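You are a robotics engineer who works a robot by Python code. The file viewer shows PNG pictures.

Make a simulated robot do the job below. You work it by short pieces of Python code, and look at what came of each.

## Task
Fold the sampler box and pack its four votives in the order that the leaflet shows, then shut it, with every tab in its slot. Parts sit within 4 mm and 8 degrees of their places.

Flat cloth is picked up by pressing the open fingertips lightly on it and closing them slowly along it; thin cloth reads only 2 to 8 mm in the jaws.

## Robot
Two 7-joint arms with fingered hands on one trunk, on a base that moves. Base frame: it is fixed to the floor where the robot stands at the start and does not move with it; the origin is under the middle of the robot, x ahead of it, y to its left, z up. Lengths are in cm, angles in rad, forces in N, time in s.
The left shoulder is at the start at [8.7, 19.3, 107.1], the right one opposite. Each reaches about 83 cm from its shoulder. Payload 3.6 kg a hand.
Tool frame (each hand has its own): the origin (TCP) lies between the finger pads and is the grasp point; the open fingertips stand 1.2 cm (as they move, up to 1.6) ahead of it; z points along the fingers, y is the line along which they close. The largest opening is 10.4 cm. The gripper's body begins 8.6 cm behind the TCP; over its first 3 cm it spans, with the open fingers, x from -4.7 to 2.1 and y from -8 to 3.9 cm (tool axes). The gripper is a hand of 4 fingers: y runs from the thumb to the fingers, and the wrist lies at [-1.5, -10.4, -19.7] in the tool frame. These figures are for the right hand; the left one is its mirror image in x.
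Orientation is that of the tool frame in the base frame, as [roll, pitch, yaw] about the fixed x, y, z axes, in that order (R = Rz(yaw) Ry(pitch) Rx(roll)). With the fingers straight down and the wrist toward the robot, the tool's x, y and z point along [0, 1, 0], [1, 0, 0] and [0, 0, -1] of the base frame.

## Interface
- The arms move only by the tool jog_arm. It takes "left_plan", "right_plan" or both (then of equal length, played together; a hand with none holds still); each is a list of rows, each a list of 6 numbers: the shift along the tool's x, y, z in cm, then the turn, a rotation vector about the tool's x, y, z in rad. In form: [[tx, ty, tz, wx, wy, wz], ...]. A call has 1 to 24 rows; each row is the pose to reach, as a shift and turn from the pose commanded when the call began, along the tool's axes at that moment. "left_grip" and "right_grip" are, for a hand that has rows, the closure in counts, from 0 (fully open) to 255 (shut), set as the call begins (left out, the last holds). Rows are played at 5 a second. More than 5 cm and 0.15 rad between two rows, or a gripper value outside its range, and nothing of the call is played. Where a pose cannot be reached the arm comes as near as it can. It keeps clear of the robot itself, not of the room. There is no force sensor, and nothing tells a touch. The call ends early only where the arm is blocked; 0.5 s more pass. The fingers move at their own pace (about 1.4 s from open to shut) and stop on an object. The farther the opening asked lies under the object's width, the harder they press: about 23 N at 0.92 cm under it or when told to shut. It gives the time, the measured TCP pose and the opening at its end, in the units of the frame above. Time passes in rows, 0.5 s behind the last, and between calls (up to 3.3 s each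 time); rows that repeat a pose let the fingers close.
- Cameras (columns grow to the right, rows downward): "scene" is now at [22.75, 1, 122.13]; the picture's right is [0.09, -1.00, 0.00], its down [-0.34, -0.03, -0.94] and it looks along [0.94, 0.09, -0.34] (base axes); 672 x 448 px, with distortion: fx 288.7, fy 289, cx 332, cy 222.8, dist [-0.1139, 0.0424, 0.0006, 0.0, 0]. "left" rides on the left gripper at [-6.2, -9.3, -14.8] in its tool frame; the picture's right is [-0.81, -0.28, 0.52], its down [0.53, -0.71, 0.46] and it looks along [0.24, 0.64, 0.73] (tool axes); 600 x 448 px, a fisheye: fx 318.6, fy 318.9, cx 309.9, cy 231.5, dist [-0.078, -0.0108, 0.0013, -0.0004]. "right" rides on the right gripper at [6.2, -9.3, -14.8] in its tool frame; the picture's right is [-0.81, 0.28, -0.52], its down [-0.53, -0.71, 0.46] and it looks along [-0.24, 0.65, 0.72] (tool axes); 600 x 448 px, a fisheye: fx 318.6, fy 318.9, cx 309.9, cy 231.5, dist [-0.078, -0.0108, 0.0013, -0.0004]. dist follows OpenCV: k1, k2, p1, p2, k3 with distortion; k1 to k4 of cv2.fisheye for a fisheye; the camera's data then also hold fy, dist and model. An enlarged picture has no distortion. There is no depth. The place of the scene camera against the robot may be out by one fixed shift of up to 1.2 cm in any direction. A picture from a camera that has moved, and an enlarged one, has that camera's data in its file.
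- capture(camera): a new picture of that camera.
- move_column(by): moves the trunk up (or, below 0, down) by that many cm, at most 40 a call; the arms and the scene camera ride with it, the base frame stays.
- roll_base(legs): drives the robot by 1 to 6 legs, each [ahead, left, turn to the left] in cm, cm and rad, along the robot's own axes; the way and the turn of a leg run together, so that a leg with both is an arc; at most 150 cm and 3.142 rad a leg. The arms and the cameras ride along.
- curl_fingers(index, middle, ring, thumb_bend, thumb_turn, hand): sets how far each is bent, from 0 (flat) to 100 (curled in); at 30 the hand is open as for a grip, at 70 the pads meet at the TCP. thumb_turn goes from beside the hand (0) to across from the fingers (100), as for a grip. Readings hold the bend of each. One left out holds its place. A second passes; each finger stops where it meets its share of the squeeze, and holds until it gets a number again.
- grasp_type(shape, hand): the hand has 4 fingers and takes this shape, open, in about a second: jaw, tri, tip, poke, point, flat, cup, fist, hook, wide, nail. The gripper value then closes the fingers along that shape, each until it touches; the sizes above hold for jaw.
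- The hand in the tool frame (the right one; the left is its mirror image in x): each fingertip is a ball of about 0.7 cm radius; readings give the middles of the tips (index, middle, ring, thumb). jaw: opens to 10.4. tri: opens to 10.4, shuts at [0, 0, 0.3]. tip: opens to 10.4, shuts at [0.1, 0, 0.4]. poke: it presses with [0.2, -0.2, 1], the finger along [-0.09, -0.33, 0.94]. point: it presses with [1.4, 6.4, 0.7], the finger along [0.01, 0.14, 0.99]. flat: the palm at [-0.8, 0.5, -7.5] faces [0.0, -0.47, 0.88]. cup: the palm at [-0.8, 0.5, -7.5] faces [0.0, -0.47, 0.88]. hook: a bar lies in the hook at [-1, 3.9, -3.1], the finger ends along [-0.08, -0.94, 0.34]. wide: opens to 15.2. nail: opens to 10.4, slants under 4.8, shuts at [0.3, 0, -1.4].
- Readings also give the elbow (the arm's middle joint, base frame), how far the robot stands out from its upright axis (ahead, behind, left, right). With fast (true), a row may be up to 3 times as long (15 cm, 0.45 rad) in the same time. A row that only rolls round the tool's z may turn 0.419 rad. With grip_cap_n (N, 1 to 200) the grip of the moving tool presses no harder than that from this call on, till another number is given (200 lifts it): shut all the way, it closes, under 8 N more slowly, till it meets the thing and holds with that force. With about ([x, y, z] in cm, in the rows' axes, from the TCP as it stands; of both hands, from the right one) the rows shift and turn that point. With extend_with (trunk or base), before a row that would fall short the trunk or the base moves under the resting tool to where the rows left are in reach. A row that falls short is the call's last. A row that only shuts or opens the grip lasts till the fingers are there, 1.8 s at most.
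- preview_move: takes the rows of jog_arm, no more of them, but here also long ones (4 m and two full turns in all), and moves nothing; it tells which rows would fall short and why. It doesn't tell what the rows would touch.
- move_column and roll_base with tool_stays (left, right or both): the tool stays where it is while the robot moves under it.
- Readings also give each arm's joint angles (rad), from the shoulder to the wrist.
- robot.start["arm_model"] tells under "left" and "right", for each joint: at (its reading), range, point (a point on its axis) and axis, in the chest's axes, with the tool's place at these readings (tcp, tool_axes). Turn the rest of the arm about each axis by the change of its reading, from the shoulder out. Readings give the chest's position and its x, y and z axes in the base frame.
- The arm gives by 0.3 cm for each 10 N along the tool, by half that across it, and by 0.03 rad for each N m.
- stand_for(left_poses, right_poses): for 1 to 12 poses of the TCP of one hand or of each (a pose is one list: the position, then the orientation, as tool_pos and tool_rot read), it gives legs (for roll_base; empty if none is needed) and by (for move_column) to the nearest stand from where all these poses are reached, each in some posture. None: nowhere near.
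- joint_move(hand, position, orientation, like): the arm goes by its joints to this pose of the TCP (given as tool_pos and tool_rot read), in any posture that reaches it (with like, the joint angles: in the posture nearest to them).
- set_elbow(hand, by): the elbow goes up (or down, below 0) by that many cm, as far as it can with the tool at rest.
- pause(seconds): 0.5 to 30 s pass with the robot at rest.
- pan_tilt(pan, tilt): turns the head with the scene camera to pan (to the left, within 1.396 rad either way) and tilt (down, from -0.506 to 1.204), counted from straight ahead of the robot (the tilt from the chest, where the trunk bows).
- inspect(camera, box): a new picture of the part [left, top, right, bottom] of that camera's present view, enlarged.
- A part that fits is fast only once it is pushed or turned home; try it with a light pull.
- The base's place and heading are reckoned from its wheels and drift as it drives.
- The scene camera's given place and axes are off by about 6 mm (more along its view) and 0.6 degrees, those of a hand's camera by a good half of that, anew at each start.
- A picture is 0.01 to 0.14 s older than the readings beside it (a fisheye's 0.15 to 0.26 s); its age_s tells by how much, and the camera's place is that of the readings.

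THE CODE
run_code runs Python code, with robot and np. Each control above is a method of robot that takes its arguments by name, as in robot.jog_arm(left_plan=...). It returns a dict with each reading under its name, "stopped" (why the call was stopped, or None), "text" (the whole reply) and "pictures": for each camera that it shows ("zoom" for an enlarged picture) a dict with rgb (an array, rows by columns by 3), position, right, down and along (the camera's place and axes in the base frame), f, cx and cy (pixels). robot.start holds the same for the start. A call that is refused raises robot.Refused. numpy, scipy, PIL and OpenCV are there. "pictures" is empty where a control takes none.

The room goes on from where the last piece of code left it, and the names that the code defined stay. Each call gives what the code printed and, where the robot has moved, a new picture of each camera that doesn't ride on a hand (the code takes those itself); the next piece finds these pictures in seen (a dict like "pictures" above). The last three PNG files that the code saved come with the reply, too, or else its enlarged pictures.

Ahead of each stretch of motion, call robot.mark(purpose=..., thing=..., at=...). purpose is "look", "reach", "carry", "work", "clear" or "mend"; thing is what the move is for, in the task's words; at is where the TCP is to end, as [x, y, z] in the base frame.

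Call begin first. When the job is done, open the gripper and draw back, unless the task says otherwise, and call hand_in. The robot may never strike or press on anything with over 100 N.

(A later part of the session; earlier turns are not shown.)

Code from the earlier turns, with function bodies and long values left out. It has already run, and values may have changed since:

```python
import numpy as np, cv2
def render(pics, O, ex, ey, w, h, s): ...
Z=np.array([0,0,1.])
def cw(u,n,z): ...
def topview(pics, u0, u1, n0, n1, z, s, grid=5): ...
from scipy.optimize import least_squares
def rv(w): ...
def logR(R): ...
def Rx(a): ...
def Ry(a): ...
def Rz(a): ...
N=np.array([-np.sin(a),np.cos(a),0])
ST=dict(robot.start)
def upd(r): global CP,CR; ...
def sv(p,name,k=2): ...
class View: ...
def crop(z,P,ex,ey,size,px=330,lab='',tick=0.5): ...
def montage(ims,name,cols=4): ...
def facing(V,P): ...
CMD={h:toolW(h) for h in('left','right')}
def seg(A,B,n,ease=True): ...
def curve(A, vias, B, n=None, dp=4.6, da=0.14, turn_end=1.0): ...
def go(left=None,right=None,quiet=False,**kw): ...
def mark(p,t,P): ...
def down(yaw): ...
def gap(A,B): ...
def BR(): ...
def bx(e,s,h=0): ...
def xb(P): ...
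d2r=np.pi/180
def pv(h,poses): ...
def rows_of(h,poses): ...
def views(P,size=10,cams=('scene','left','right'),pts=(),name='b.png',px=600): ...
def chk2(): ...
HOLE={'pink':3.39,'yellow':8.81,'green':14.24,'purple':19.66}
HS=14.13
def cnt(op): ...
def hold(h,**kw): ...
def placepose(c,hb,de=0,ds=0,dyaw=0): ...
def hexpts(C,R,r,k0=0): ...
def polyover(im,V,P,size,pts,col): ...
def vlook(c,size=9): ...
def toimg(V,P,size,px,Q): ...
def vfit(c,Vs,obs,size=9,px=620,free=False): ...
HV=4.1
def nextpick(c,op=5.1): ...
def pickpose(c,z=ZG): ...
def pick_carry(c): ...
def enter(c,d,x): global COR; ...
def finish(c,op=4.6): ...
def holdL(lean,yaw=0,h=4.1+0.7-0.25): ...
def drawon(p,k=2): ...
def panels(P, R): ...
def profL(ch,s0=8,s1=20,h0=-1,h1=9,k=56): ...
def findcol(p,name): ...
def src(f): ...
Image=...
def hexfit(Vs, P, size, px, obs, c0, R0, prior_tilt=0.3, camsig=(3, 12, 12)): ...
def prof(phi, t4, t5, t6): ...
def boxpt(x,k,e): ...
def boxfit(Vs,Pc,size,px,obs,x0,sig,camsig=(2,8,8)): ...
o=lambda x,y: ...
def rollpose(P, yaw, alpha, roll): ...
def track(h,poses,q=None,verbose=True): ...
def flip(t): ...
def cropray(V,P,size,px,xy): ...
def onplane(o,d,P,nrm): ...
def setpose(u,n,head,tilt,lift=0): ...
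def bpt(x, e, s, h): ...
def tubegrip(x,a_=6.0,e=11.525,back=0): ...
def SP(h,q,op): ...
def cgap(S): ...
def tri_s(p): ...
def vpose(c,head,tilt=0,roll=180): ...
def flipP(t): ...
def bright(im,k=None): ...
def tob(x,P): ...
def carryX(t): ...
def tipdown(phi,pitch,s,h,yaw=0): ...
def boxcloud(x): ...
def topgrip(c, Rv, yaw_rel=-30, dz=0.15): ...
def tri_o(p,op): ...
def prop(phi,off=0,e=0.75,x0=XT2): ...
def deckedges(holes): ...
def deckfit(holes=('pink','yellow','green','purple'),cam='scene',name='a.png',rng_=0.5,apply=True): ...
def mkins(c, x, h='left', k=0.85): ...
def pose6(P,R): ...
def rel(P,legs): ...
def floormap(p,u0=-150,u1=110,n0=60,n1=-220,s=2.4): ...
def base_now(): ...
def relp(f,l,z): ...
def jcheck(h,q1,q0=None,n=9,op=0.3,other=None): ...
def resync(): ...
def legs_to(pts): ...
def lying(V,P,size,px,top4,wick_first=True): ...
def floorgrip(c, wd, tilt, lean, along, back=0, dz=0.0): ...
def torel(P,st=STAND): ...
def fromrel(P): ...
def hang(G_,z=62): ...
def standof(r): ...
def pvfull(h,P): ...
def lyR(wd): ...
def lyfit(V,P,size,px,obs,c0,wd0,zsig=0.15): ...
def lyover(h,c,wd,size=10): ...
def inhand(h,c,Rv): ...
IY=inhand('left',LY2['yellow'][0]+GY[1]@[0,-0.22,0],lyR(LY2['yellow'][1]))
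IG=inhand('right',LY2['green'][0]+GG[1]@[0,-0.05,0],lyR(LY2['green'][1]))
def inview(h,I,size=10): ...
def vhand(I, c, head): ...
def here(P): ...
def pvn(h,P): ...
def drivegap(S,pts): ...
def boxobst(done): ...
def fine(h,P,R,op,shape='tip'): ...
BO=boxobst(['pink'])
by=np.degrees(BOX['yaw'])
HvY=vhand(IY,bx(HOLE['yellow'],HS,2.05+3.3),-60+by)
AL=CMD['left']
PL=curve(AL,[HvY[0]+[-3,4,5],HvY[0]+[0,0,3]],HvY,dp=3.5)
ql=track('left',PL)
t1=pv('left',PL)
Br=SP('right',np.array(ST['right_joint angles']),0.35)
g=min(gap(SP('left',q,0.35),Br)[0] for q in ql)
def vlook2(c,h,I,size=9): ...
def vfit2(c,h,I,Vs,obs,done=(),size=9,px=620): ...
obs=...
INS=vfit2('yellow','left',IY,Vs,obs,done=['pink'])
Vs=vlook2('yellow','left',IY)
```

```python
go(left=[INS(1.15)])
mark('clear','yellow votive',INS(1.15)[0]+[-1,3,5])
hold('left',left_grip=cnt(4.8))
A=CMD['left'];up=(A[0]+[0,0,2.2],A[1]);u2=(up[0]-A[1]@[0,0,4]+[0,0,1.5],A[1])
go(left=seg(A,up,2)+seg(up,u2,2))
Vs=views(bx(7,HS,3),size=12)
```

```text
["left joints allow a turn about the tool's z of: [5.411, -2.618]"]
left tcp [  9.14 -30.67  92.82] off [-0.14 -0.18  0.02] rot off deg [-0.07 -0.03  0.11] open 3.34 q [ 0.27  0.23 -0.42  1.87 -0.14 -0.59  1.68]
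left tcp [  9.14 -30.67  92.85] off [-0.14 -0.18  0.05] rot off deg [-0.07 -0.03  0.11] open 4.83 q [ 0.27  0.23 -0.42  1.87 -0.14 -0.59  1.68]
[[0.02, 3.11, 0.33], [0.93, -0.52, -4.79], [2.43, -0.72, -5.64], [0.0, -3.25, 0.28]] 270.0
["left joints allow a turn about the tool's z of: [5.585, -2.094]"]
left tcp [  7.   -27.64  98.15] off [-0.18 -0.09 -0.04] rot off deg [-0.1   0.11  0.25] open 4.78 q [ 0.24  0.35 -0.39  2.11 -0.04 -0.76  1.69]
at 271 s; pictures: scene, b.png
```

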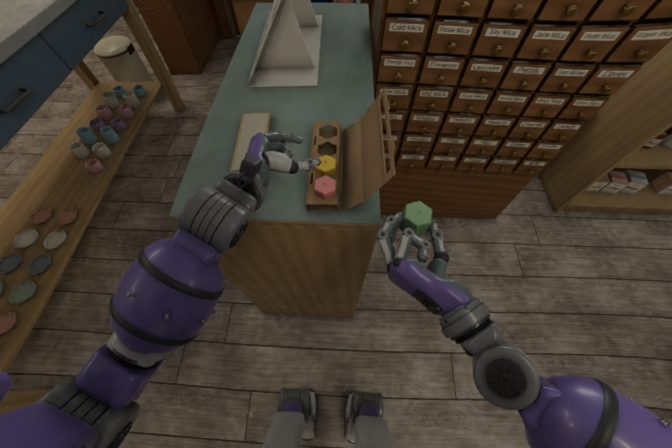

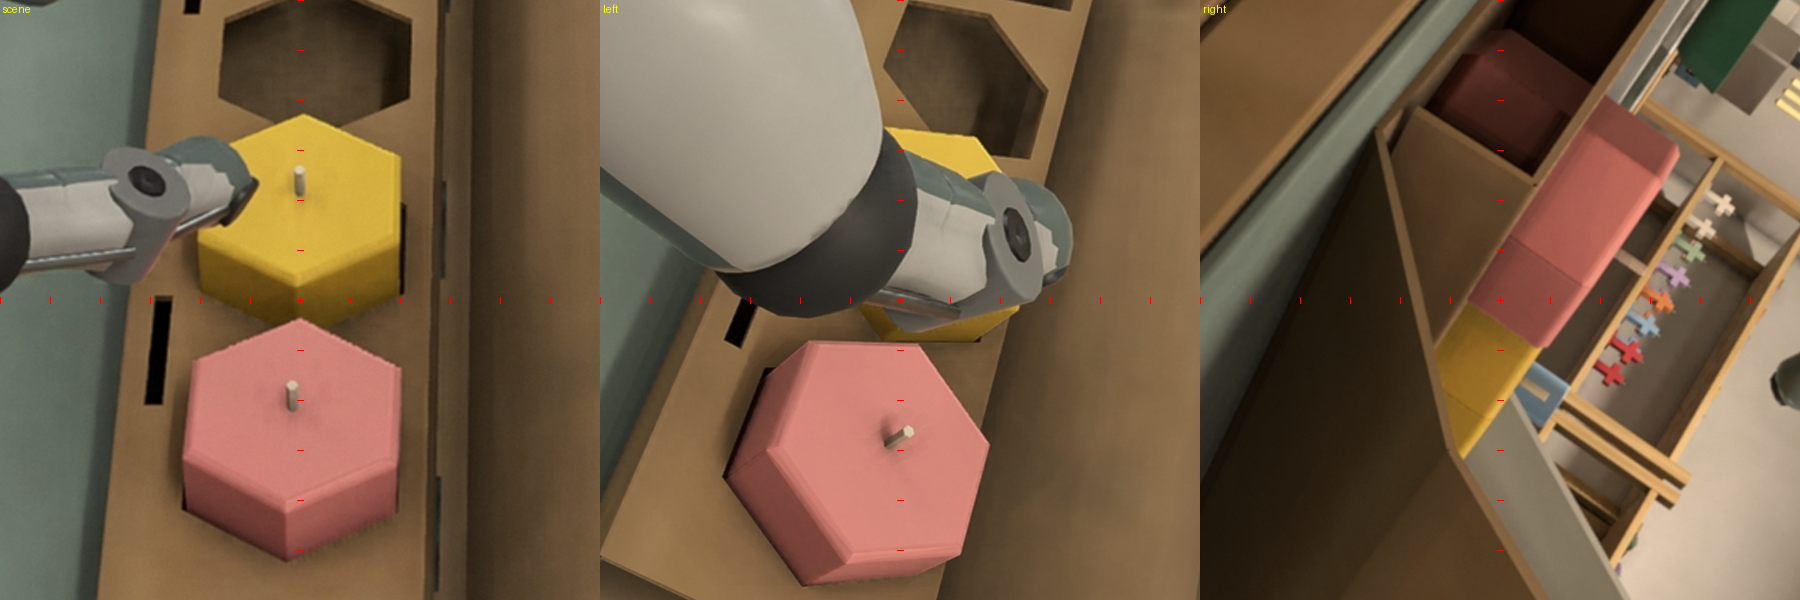

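```python
HC=np.array([3.0,-24,98.5]);HEAD=-18
HR=vhand(IG,HC,HEAD);RL=down((HEAD+30)*d2r);HLp=(HC+[0,0,2.05+3.6],RL)
AL=CMD['left'];AR=CMD['right']
PL=curve(AL,[AL[0]+[0,2,6]],HLp);PR=curve(AR,[AR[0]+[-1,10,0],HR[0]+[-5,-3,0]],HR,n=11);k=max(0,len(PL)+2-len(PR));PR=[AR]*k+PR;PL=PL+[PL[-1]]*(len(PR)-len(PL))
ql=track('left',PL);qr=track('right',PR);BO=boxobst(['pink','yellow'])
def withv(S,P,I): return np.vstack([S,np.r_[P[0]+P[1]@I['c'],2.9]])
g=[gap(np.vstack([fine('left',*l,5.2),SP('left',a_,0.5)[17:]]),withv(np.vstack([fine('right',*r_,3.9,'tri'),SP('right',b_,0.35)[17:]]),r_,IG))[0] for l,r_,a_,b_ in zip(PL,PR,ql,qr)]
g2=[gap(withv(fine('right',*r_,3.9,'tri'),r_,IG),BO)[0] for r_ in PR];print(np.array(g),np.array(g2),min(cgap(fine('right',*r_,3.9,'tri')) for r_ in PR))
print('at grip',gap(fine('left',HC+[0,0,1.9],RL,5.2),fine('right',*HR,3.9,'tri')),gap(fine('left',HC+[0,0,1.9],RL,3.9),fine('right',HR[0]-HR[1]@[0,0,2],HR[1],5.5,'tri')))
t1,t2=pvn('left',PL),pvn('right',PR);print(t1,t2)
if min(g)>1 and min(g2)>2 and 'every' in t1 and 'every' in t2:
    mark('carry','green votive',HR[0])
    go(left=PL,right=PR,left_grip=cnt(5.3));print(ST['left_fingertips'],ST['right_fingertips'])
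    Vs=views(HC,size=10,name='b.png')
```

```text
max err 0.0 min margin 0.28 max step 0.26 end q [ 1.85  0.72 -1.71  2.19  0.85 -1.53  1.72]
max err 0.0 min margin 0.22 max step 0.15 end q [ 0.52  0.2  -1.18  1.83 -1.09 -0.8  -0.23]
[15.3 15.7 14.6 13.2 11.5  9.7  7.5  5.2  3.3  2.1  2.   2.2  1.9] [5.2 5.2 4.6 4.2 4.2 4.7 5.8 5.  4.5 4.5 4.6 5.  5.2] 7.9
at grip (np.float64(0.2), 1, 12) (np.float64(1.5), 0, 0)
every row is in reach fall short: row 10, 11, 12, 13 (row 10: the arm would meet the other arm; short by 0.6 cm and 0.0 rad; the last pose is in reach w
at 271 s; pictures: scene
```

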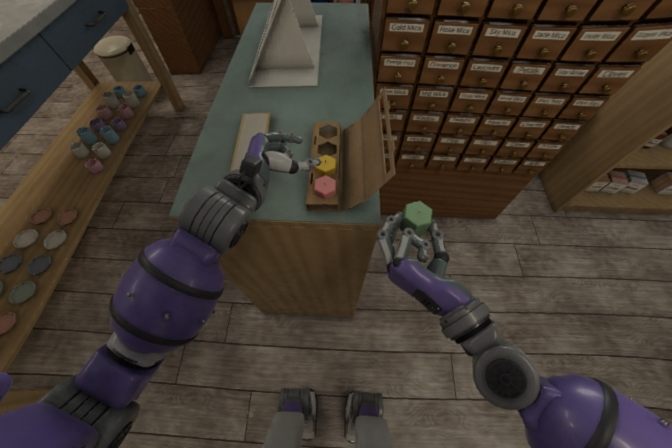

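```python
t=robot.preview_move(left_plan=rows_of('left',PL),right_plan=rows_of('right',PR))['text'].split('\n')[0];print(t)
mark('carry','green votive',HR[0])
if 'every' in t: go(left=PL,right=PR,left_grip=cnt(5.1))
else:
    go(left=PL[:11],right=[AR]*2+PR[2:7],left_grip=cnt(5.1));t2=pvn('right',PR[7:]);print(t2)
    if 'every' in t2:go(right=PR[7:])
print(ST['left_fingertips'],ST['right_fingertips'])
Vs=views(HC,size=10,name='b.png')
```

```text
every row is in reach
["left joints allow a turn about the tool's z of: [4.189, -1.571]", "right joints allow a turn about the tool's z of: [0.0, -1.571]"]
left tcp [  2.82 -24.08 104.17] off [-0.18 -0.08  0.02] rot off deg [ 0.06 -0.02 -0.02] open 4.98 q [ 1.02  0.47 -0.78  2.19  0.36 -2.    1.07]
right tcp [  2.41 -23.9   98.32] off [-0.05 -0.04 -0.08] rot off deg [-0.   -0.1   0.11] open 3.47 q [ 0.26  0.04 -0.89  1.83 -1.13 -0.5  -0.47]
[[0.0, 3.21, 0.45], [0.91, -0.38, -4.68], [2.43, -0.72, -5.64], [-0.02, -3.29, 0.39]] [[0.94, 2.38, 0.46], [-0.85, 2.4, 0.39], [-2.56, -0.4, -6.54], [-0.01, -2.57, 0.33]]
at 274 s; pictures: scene, b.png
```

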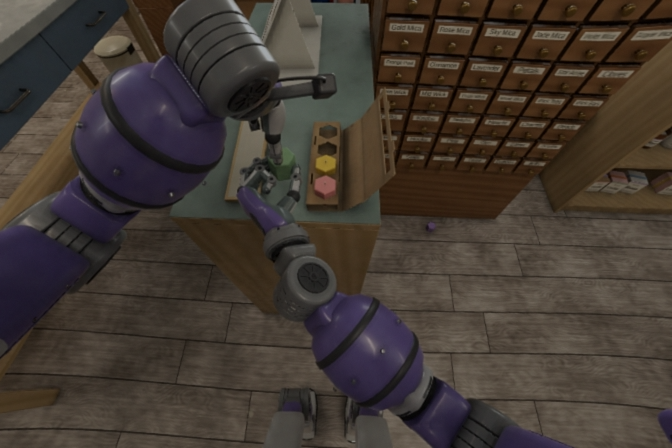

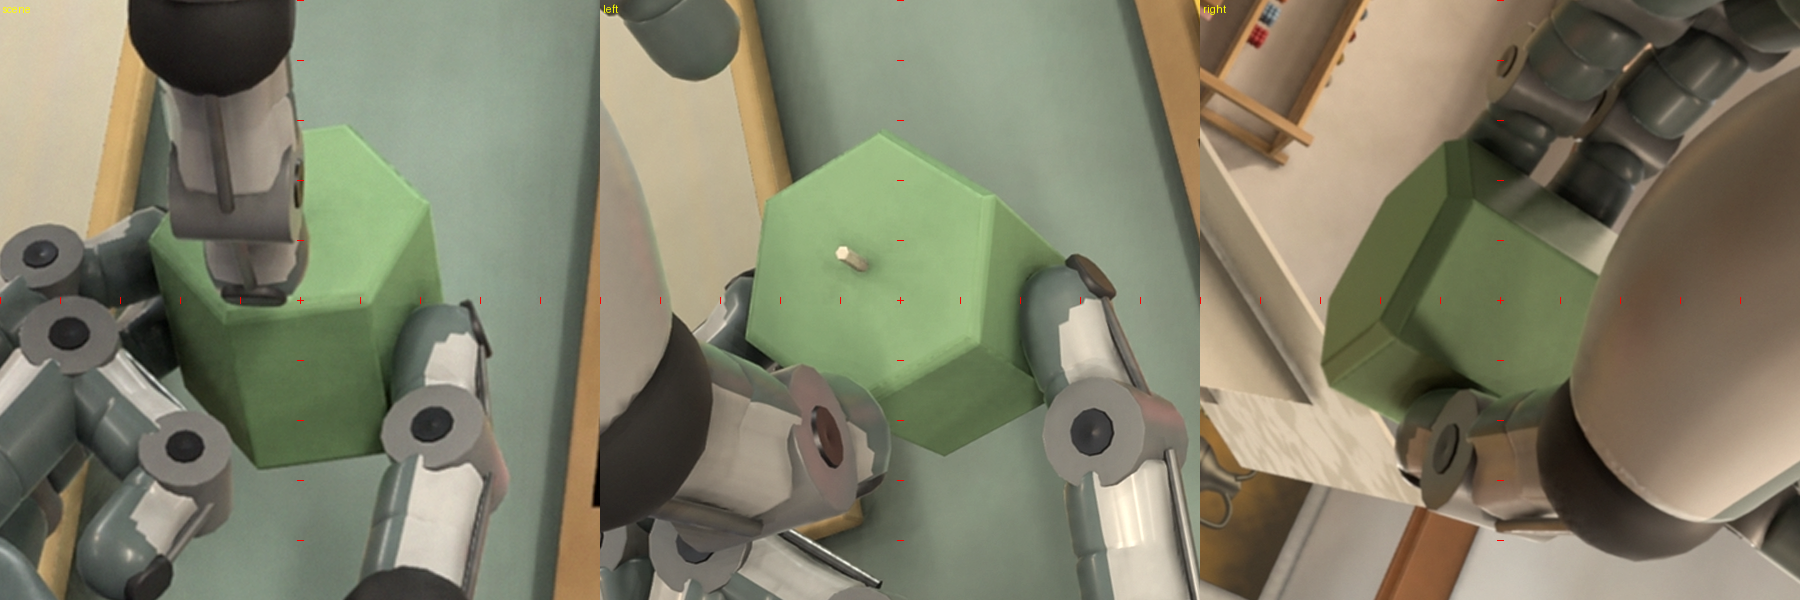

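```python
obs=[(0,'t',xy) for xy in[(345,126),(429,205),(370,305),(226,319),(150,240)]]+[(0,'b',xy) for xy in[(260,468),(186,386)]]+[(1,'t',xy) for xy in[(281,132),(395,195),(379,343),(167,200),(147,338)]]+[(1,'b',(345,455))]+[(2,'b',xy) for xy in[(268,139),(273,198),(193,337),(128,385)]]
cH,RH_=hexfit(Vs,HC,10,600,obs,HC,Rz(HEAD*d2r),camsig=(4,6,10))
GLp=topgrip(cH,RH_,yaw_rel=30);dr=np.degrees(logR(GLp[1]@RL.T));print(GLp[0],dr)
P4=seg(CMD['left'],GLp,4);t1=pv('left',P4);print(t1)
if 'every' in t1 and np.abs(dr).max()<6 and np.linalg.norm(cH-HC)<0.6:
    mark('reach','green votive',GLp[0])
    go(left=P4);print(ST['left_fingertips'],ST['right_fingertips'])
    hold('left',left_grip=255,grip_cap_n=10)
    Vs=views(HC,size=10,name='b.png')
```

```text
cost 14.5 c [  3.02 -24.11  98.5 ] axis [-0. -0.  1.] corner dir [ 0.96 -0.27  0.  ] -15.808986263061726 cam [-3.46 -2.51  9.4   2.96 -8.34  6.75]
[[ 4.  1.  1.  1. -0. -2. -2.  3. -2. -1.  0.  1. -1. -2. -0.  3.  0.]
 [ 1. -1. -0.  6.  3. -2. -2. -2. -1. -2.  3.  2.  0. -2.  0. -0.  1.]]
[  3.06 -24.11 100.4 ] [ 0.13 -0.06  2.19]
every row is in reach
["left joints allow a turn about the tool's z of: [4.363, -0.175]"]
left tcp [  3.03 -24.25 100.46] off [-0.04 -0.15  0.06] rot off deg [ 0.17  0.04 -0.26] open 4.98 q [ 0.95  0.48 -0.83  2.15  0.29 -1.92  1.13]
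[[0.0, 3.21, 0.45], [0.91, -0.38, -4.68], [2.43, -0.72, -5.64], [-0.02, -3.29, 0.39]] [[0.94, 2.38, 0.46], [-0.85, 2.4, 0.39], [-2.56, -0.4, -6.54], [-0.01, -2.57, 0.33]]
left tcp [  3.05 -24.25 100.46] off [-0.01 -0.14  0.06] rot off deg [ 0.06  0.01 -0.26] open 3.56 q [ 0.95  0.48 -0.83  2.15  0.29 -1.92  1.13]
[[-0.06, 2.49, 0.44], [0.9, -0.2, -5.21], [2.54, -0.69, -6.09], [-0.05, -2.44, 0.34]] 277.0
at 277 s; pictures: scene, b.png
```

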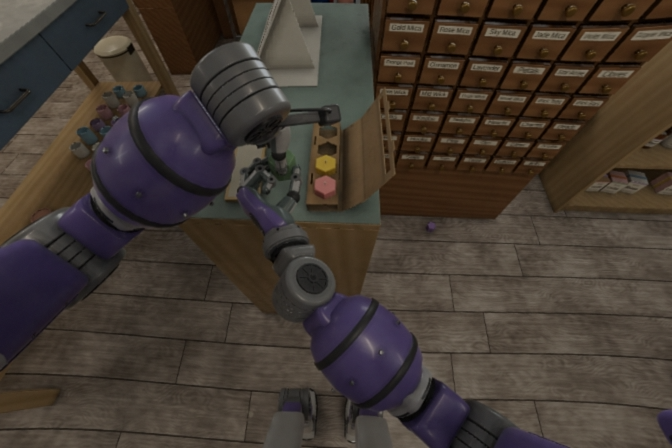

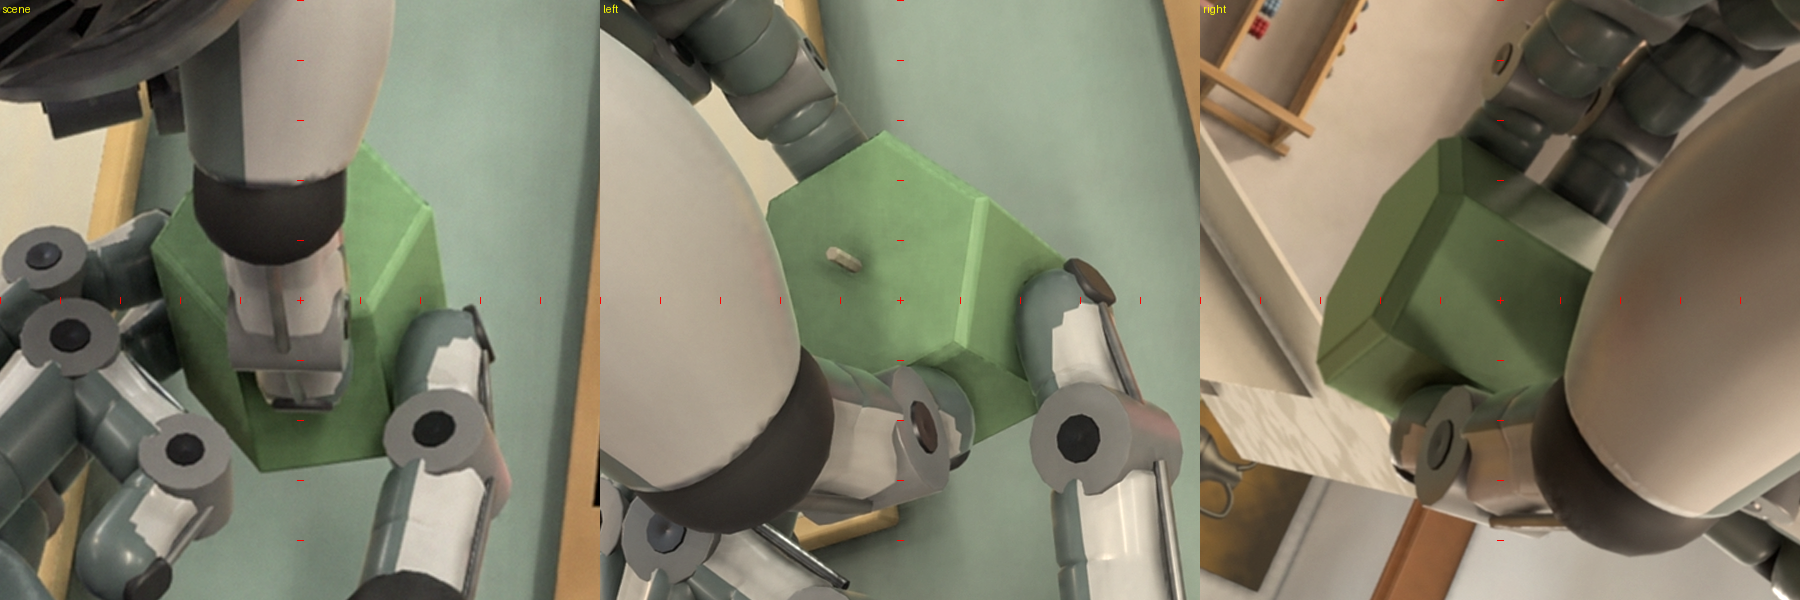

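```python
IT=dict(c=np.array([0.05,0.02,-0.13+HV/2]),R=down(-30*d2r).T)
mark('clear','green votive',[-9,-44,99])
hold('right',right_grip=cnt(5.3))
AR=CMD['right'];bk=(AR[0]-AR[1]@[0,0,4.5]+[0,0,-0.5],AR[1]);RP_=(np.array([-9,-44,101.]),Rz(8*d2r)@AR[1])
PR=seg(AR,bk,2)+curve(bk,[bk[0]+[-5,-3,0]],RP_,n=8)
def tophover(c,hb):
    R=BR()@down(-30*d2r);return bx(HOLE[c]+0.05,HS+0.08,hb+HV/2)-R@IT['c'],R
AL=CMD['left'];Hv=tophover('green',3.1);PL=[AL]*2+curve(AL,[AL[0]+[8,-2,1],Hv[0]+[0,0,4.5]],Hv,n=10);PR+=[PR[-1]]*2
print(robot.preview_move(left_plan=rows_of('left',PL),right_plan=rows_of('right',PR))['text'].split('\n')[0])
g=[gap(withv(fine('left',*l,3.9),l,IT),fine('right',*r_,5.3,'tri'))[0] for l,r_ in zip(PL,PR)];g2=[gap(withv(fine('left',*l,3.9),l,IT)[:-1],BO)[0] for l in PL];print(np.array(g),np.array(g2),[xb(l[0]+l[1]@IT['c']).round(1) for l in PL[-5:]])
if min(g)>0.3 and min(g2)>1:
    mark('carry','green votive',Hv[0]-[0,0,3])
    go(left=PL,right=PR);print(ST['left_fingertips']);Vs=vlook2('green','left',IT)
```

```text
right tcp [  2.42 -23.94  98.31] off [-0.05 -0.07 -0.09] rot off deg [-0.06 -0.21 -0.23] open 5.17 q [ 0.26  0.04 -0.89  1.83 -1.14 -0.5  -0.47]
[[0.93, 3.31, 0.46], [-0.83, 3.34, 0.34], [-2.49, -0.72, -5.74], [-0.09, -3.36, 0.25]] 278.4
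every row is in reach
[ 0.6  2.3  4.1  6.6  8.6 10.8 13.  13.8 13.8 14.4 14.1 13.8] [8.7 8.7 8.4 8.1 8.  7.4 6.6 5.7 4.9 4.  3.  2.2] [array([12.7, 12.5,  9.1]), array([13.5, 13.3,  8.1]), array([14. , 13.9,  7.1]), array([14.2, 14.1,  6.1]), array([14.3, 14.2,  5.2])]
["left joints allow a turn about the tool's z of: [1.396, -2.094]", "right joints allow a turn about the tool's z of: [2.094, 0.0]"]
left tcp [ 14.61 -31.03  95.15] off [-0.1  -0.01 -0.04] rot off deg [ 0.11 -0.16  0.24] open 3.55 q [ 1.11  0.36 -0.89  1.51  0.66 -1.21  0.31]
right tcp [ -9.2  -43.98 100.94] off [-0.2   0.02 -0.06] rot off deg [ 0.22 -0.02 -0.27] open 5.22 q [-0.08  0.96 -0.81  2.42 -1.48 -0.55  0.24]
[[0.0, 2.45, 0.38], [0.94, -0.24, -5.81], [2.47, -0.45, -6.57], [-0.05, -2.44, 0.34]]
at 281 s; pictures: scene, b.png
```

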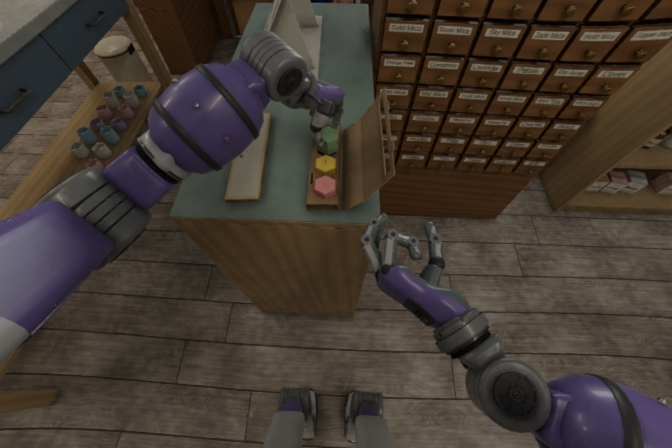

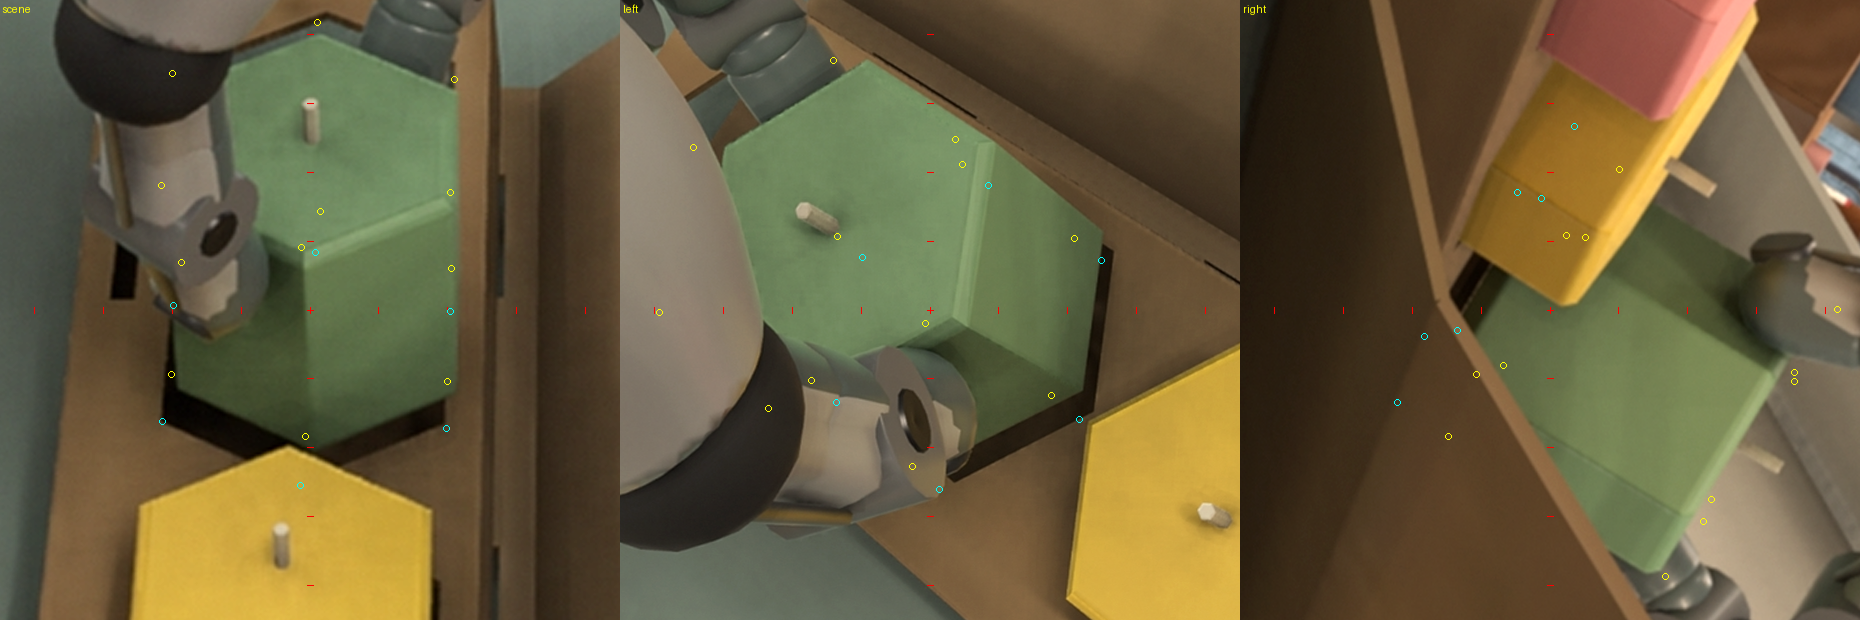

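```python
obs=[(0,'T',(315,35)),(0,'T',(455,90)),(0,'t',(458,212)),(0,'t',(309,266)),(0,'b',(176,388)),(0,'b',(457,392)),(0,'w',(312,141)),(0,'h',(161,421)),(0,'h',(445,427)),(0,'h',(326,14)),
(1,'t',(375,142)),(1,'t',(345,322)),(1,'T',(245,60)),(1,'T',(106,149)),(1,'b',(483,231)),(1,'b',(463,390)),(1,'h',(493,251)),(1,'h',(475,411)),(1,'h',(335,483)),(1,'w',(211,224)),
(2,'t',(443,513)),(2,'t',(420,571)),(2,'t',(533,373)),(2,'pt',(352,238)),(2,'pt',(333,305)),(2,'pw',(430,165)),(2,'w',(503,449))]
INS=vfit2('green','left',IT,Vs,obs,done=['pink','yellow'])
```

```text
cost 28.8 bottom vs hole (e,s), h [-0.01  0.19  2.9 ] tilt/yaw deg [-0.02 -1.76 -0.14] hole shift [ 0.04 -0.01] cam [-1.34 -0.59 16.84 -6.27 -3.45  1.37]
[[ 5. -4. -2. -1.  1. -3.  2.  0.  0.  2. -1.  1. -4.  0. -1. -1.  3. -0.  0.  2.  2. -9.  0.  4. -5. -1.  1.]
 [ 0.  0. -1.  3.  0.  1.  1. -1. -2. -1. -3.  0.  3. -3.  1. -1.  2.  1. -1.  1.  3.  2.  1. -5. -1. -2. -5.]]
at 281 s; pictures: none, as the robot has not moved
```

```python
go(left=seg(CMD['left'],INS(2.75),2)+seg(INS(2.75),INS(1.6),4));print(ST['left_fingertips'])
Vs=vlook2('green','left',IT)
```

```text
["left joints allow a turn about the tool's z of: [1.222, -1.92]"]
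left tcp [ 14.71 -31.02  93.79] off [-0.12 -0.18 -0.1 ] rot off deg [-0.08 -0.01 -0.01] open 3.55 q [ 1.11  0.35 -0.89  1.46  0.68 -1.19  0.29]
[[0.0, 2.45, 0.38], [0.94, -0.24, -5.81], [2.47, -0.45, -6.57], [-0.05, -2.44, 0.34]]
at 283 s; pictures: scene, b.png
```

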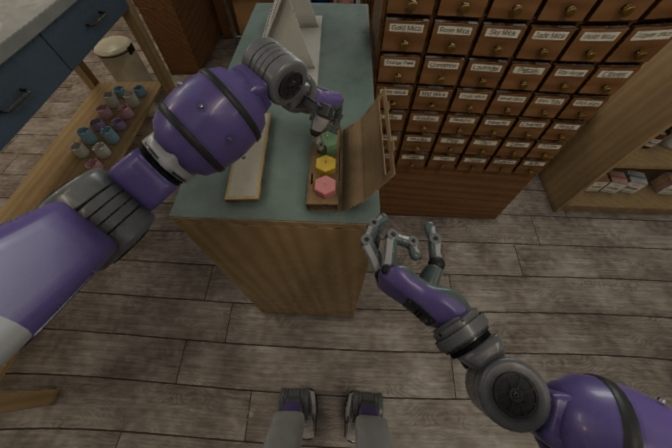

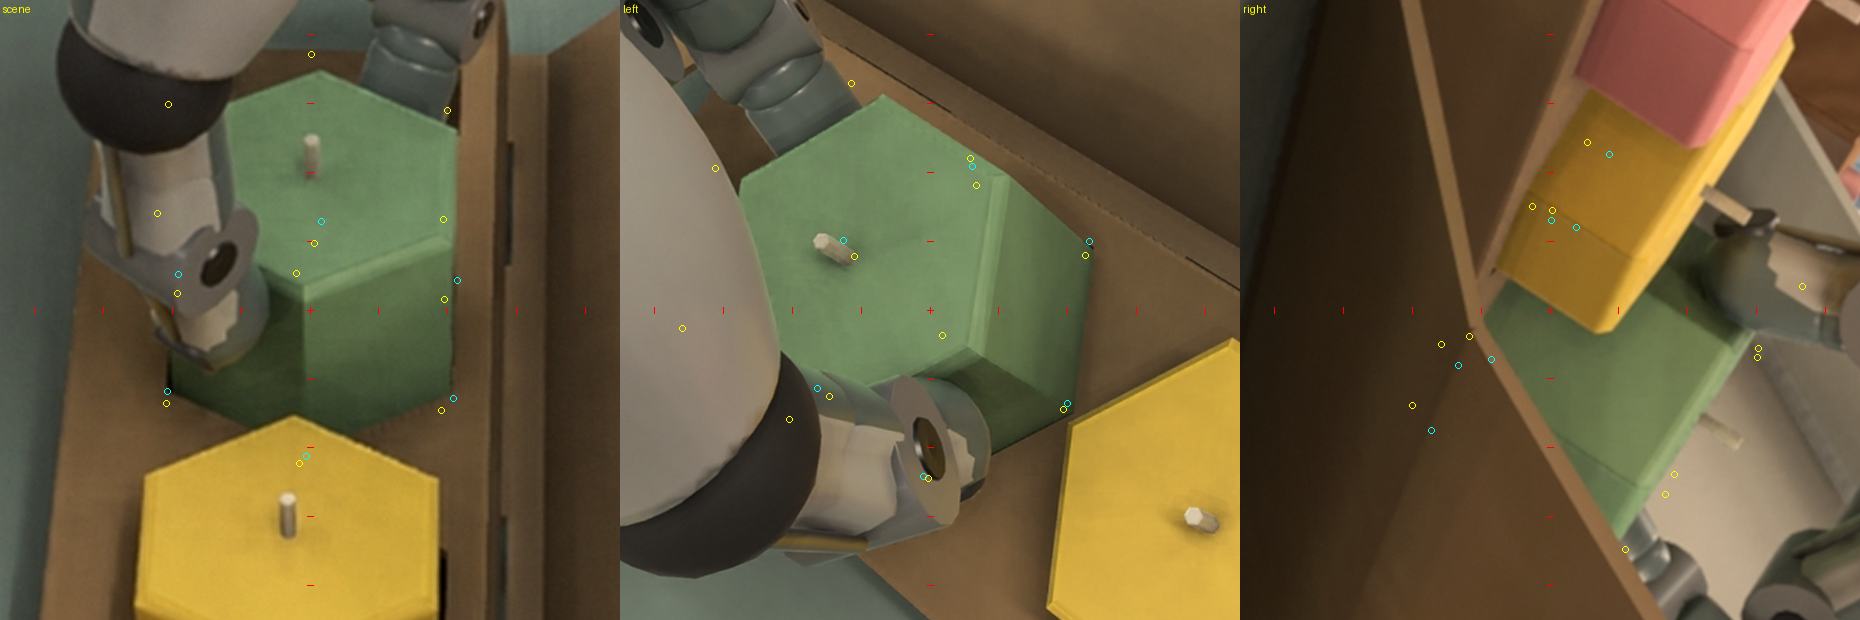

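```python
go(left=seg(CMD['left'],INS(0.2),3))
mark('clear','green votive',INS(0.2)[0]+[-2,4,7])
hold('left',left_grip=cnt(4.7))
A=CMD['left'];up=(A[0]+[0,0,2.8],A[1])
go(left=seg(A,up,2)+seg(up,(A[0]+[-2,4,7],A[1]),2))
Vs=views(bx(10,HS,3),size=16)
VS=View('scene');PP=np.array([48,-83,2.05]);Pb=cw(*PP)
im=crop([VS.zoom(Pb,40)],Pb,*facing(VS,Pb),12,600,'purple',1)
for n_ in(-70,-95):
    for z_ in (5,30):VS.zoom(cw(55,n_,z_),70)
im2=Image.fromarray(render(VS.all(),cw(56,-60,60),-N,-Z,50,50,12));im3=topview(VS.all(),30,80,-60,-110,0,12)
montage([im,bright(im2),bright(im3)],'a.png',3)
```

```text
["left joints allow a turn about the tool's z of: [1.222, -1.92]"]
left tcp [ 14.73 -31.12  92.38] off [-0.1  -0.29 -0.11] rot off deg [-0.08 -0.01 -0.01] open 3.55 q [ 1.09  0.34 -0.9   1.44  0.67 -1.16  0.28]
left tcp [ 14.73 -31.11  92.37] off [-0.1  -0.28 -0.12] rot off deg [-0.08 -0.01 -0.01] open 4.65 q [ 1.09  0.34 -0.9   1.44  0.67 -1.16  0.28]
[[-0.05, 3.0, 0.37], [0.94, -0.39, -4.75], [2.5, -0.71, -5.63], [0.05, -3.06, 0.35]] 285.5
["left joints allow a turn about the tool's z of: [1.745, -2.443]"]
left tcp [ 12.44 -27.03  99.63] off [-0.4  -0.19  0.14] rot off deg [-0.14 -0.11 -0.  ] open 4.67 q [ 1.14  0.5  -0.83  1.68  0.79 -1.33  0.32]
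at 287 s; pictures: scene, b.png, a.png
```

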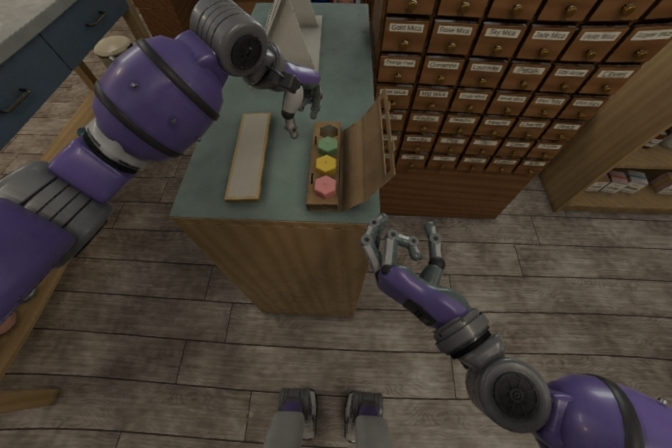

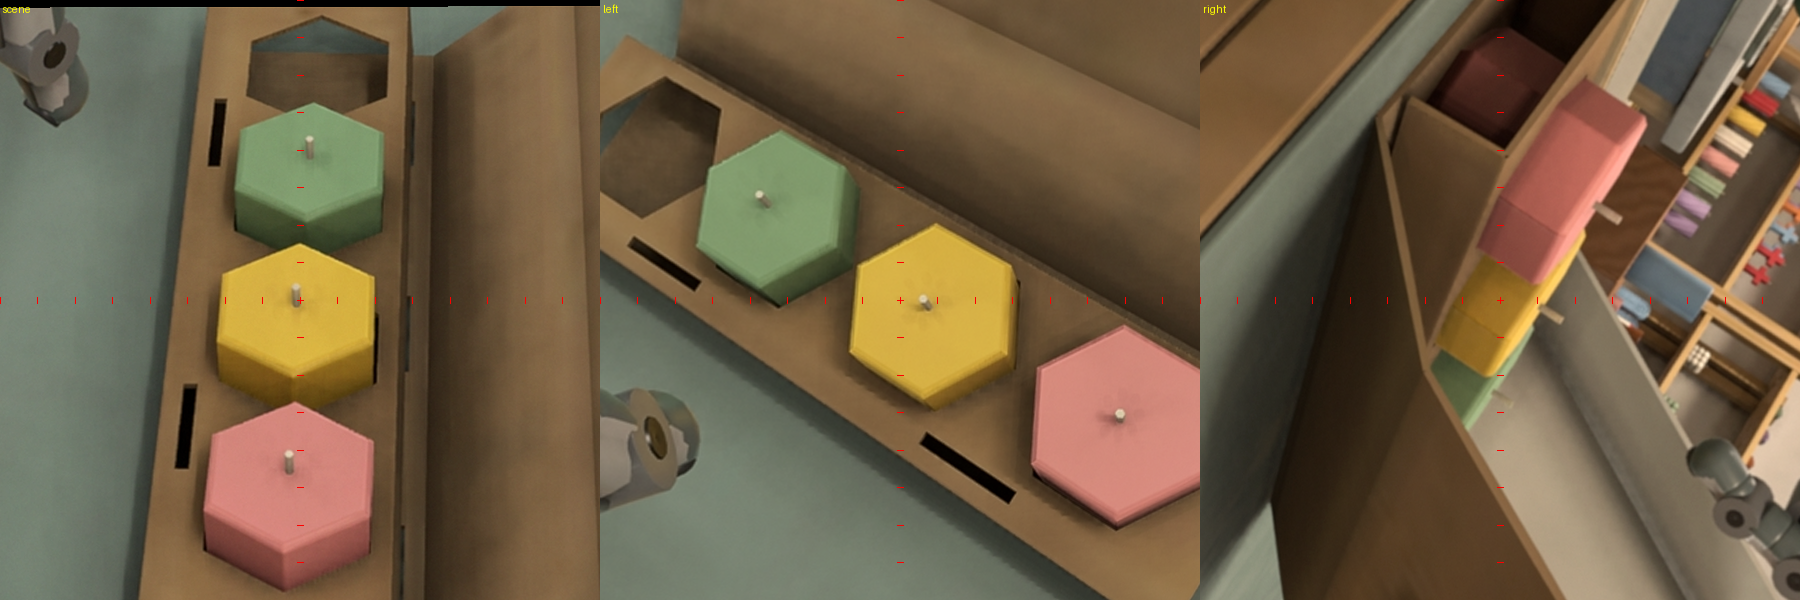

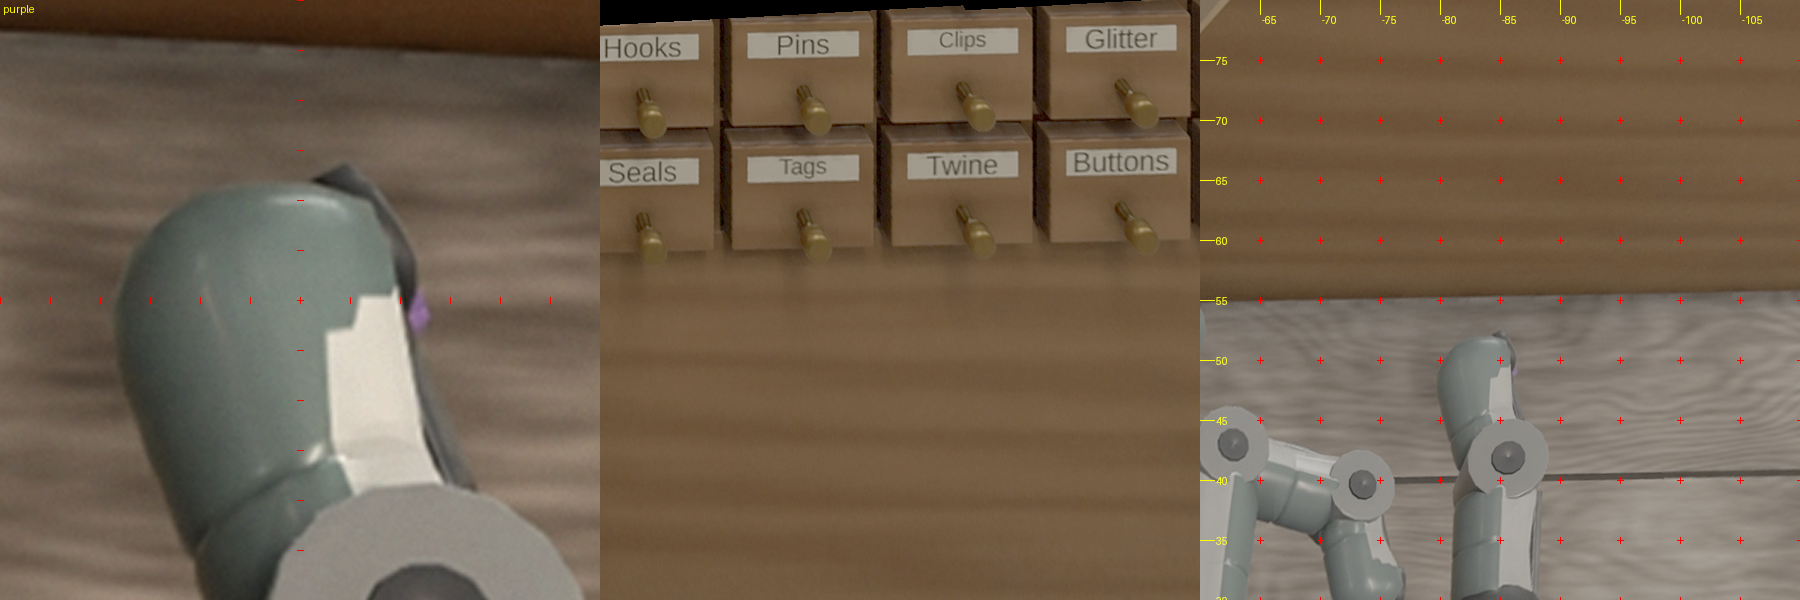

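```python
PU=np.array([47.8,-83.3,2.05]);STAND=(11.3,-98.8,68)
def upgrip(c,yaw,lean=8,back=0,depth=0.95):
    R=down(yaw*d2r)@Ry(-lean*d2r);return np.array(c)+[0,0,2.05-depth]-R@[0,-0.06,0.37+back],R
GP=upgrip(PU,46);print(GP,torel(GP,STAND)[0])
HG=fromrel((np.array([25,-23,64.]),torel(GP,STAND)[1]));HL_=fromrel((np.array([26,29,66.]),down(-10*d2r)@Rx(15*d2r)))
AL=CMD['left'];AR=CMD['right']
PR=curve(AR,[AR[0]+[-3,-8,-12]],HG,n=22);PL=curve(AL,[AL[0]+[-22,14,4],HL_[0]+[0,0,22]],HL_,n=22);ql=track('left',PL);qr=track('right',PR)
print(max(np.linalg.norm(logR(p[1].T@q[1])) for p,q in zip(PR,PR[1:])),max(np.linalg.norm(p[0]-q[0]) for p,q in zip(PL,PL[1:])))
BO=boxobst(['pink','yellow','green']);BC=BO
g=[min(cgap(SP('left',q,0.5)) for q in ql),min(gap(SP('left',q,0.5),BO)[0] for q in ql),min(cgap(SP('right',q,1)) for q in qr),min(gap(SP('right',q,1),BO)[0] for q in qr)];print(g)
t=robot.preview_move(left_plan=rows_of('left',PL),right_plan=rows_of('right',PR))['text'].split('\n')[0];print(t)
WAY=[(-36,-85,25),STAND];g2=drivegap(np.vstack([SP('left',ql[-1],0.5),SP('right',qr[-1],0.5)]),WAY);print(g2)
```

```text
(array([ 47.8 , -83.22,   3.52]), array([[-0.71,  0.69,  0.1 ],
       [ 0.69,  0.72, -0.1 ],
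       [-0.14,  0.  , -0.99]])) [ 28.12 -28.01   3.52]
max err 0.0 min margin 0.14 max step 0.14 end q [ 0.3   0.97 -1.01  1.62  0.27 -0.57  0.88]
max err 0.0 min margin 0.11 max step 0.07 end q [-0.09  0.44 -0.55  1.61 -0.59 -0.94  1.36]
0.12403564601074869 2.8401997356539765
[np.float64(2.9), np.float64(6.5), np.float64(6.7), np.float64(7.3)]
every row is in reach
[ 9.7 20.9  4.1]
at 287 s; pictures: scene
```

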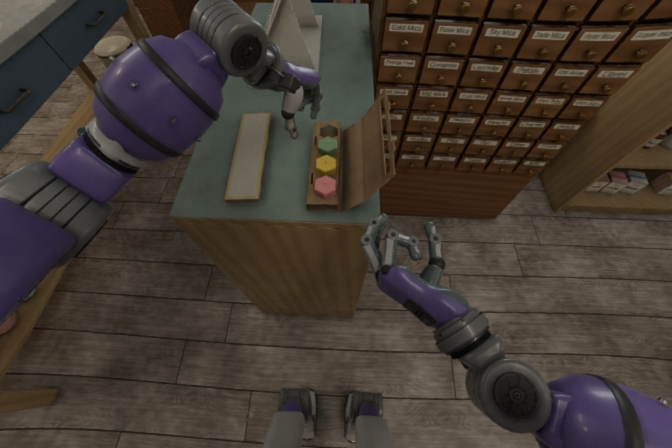

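```python
PL=curve(AL,[AL[0]+[-27,16,4],HL_[0]+[0,0,24]],HL_,n=22);ql=track('left',PL);print(min(cgap(SP('left',q,0.5)) for q in ql))
t=robot.preview_move(left_plan=rows_of('left',PL),right_plan=rows_of('right',PR))['text'].split('\n')[0];print(t)
if 'every' in t:
    mark('mend','purple votive',GP[0])
    r=upd(robot.grasp_type(shape='tip',hand='right'))
    go(left=PL,right=PR,right_grip=cnt(5.4));print(ST['stands out'])
    g2=drivegap(np.vstack([SP(h,np.array(ST[h+'_joint angles']),0.5) for h in('left','right')]),WAY);print(g2)
    if g2.min()>3:
        r=upd(robot.roll_base(legs=legs_to(WAY)));resync()
        VS=View('scene');VR=View('right');sv(VR.raw,'a.png')
        for V in(VS,VR):V.zoom(cw(*PU),90)
        montage([bright(topview(V.all(),35,65,-68,-98,0,20)) for V in(VS,VR)],'b.png',2)
```

```text
max err 0.0 min margin 0.07 max step 0.14 end q [ 0.3   0.98 -1.01  1.62  0.27 -0.57  0.88]
4.8
every row is in reach
["left joints allow a turn about the tool's z of: [0.349, -3.316]", "right joints allow a turn about the tool's z of: [0.698, -5.934]"]
left tcp [-16.3   -5.52  66.04] off [-0.11  0.06  0.04] rot off deg [ 0.14 -0.21 -0.13] open 4.67 q [ 0.2   0.94 -0.87  1.64  0.3  -0.59  0.77]
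right tcp [-16.51 -57.63  64.04] off [ 0.01 -0.03  0.04] rot off deg [ 0.12 -0.27 -0.31] open 5.28 q [-0.15  0.35 -0.42  1.62 -0.62 -0.88  1.24]
[32.5, 26.0, 50.8, 35.9]
[ 9.9 21.1  4.2]
base [ 11.6 -97.8   0. ] 68.4 chest [ 11.8 -96.6 128.2] out [32.6, 26.0, 50.8, 35.9] trunk [-49.9, 3.7]
at 301 s; pictures: scene, a.png, b.png
```

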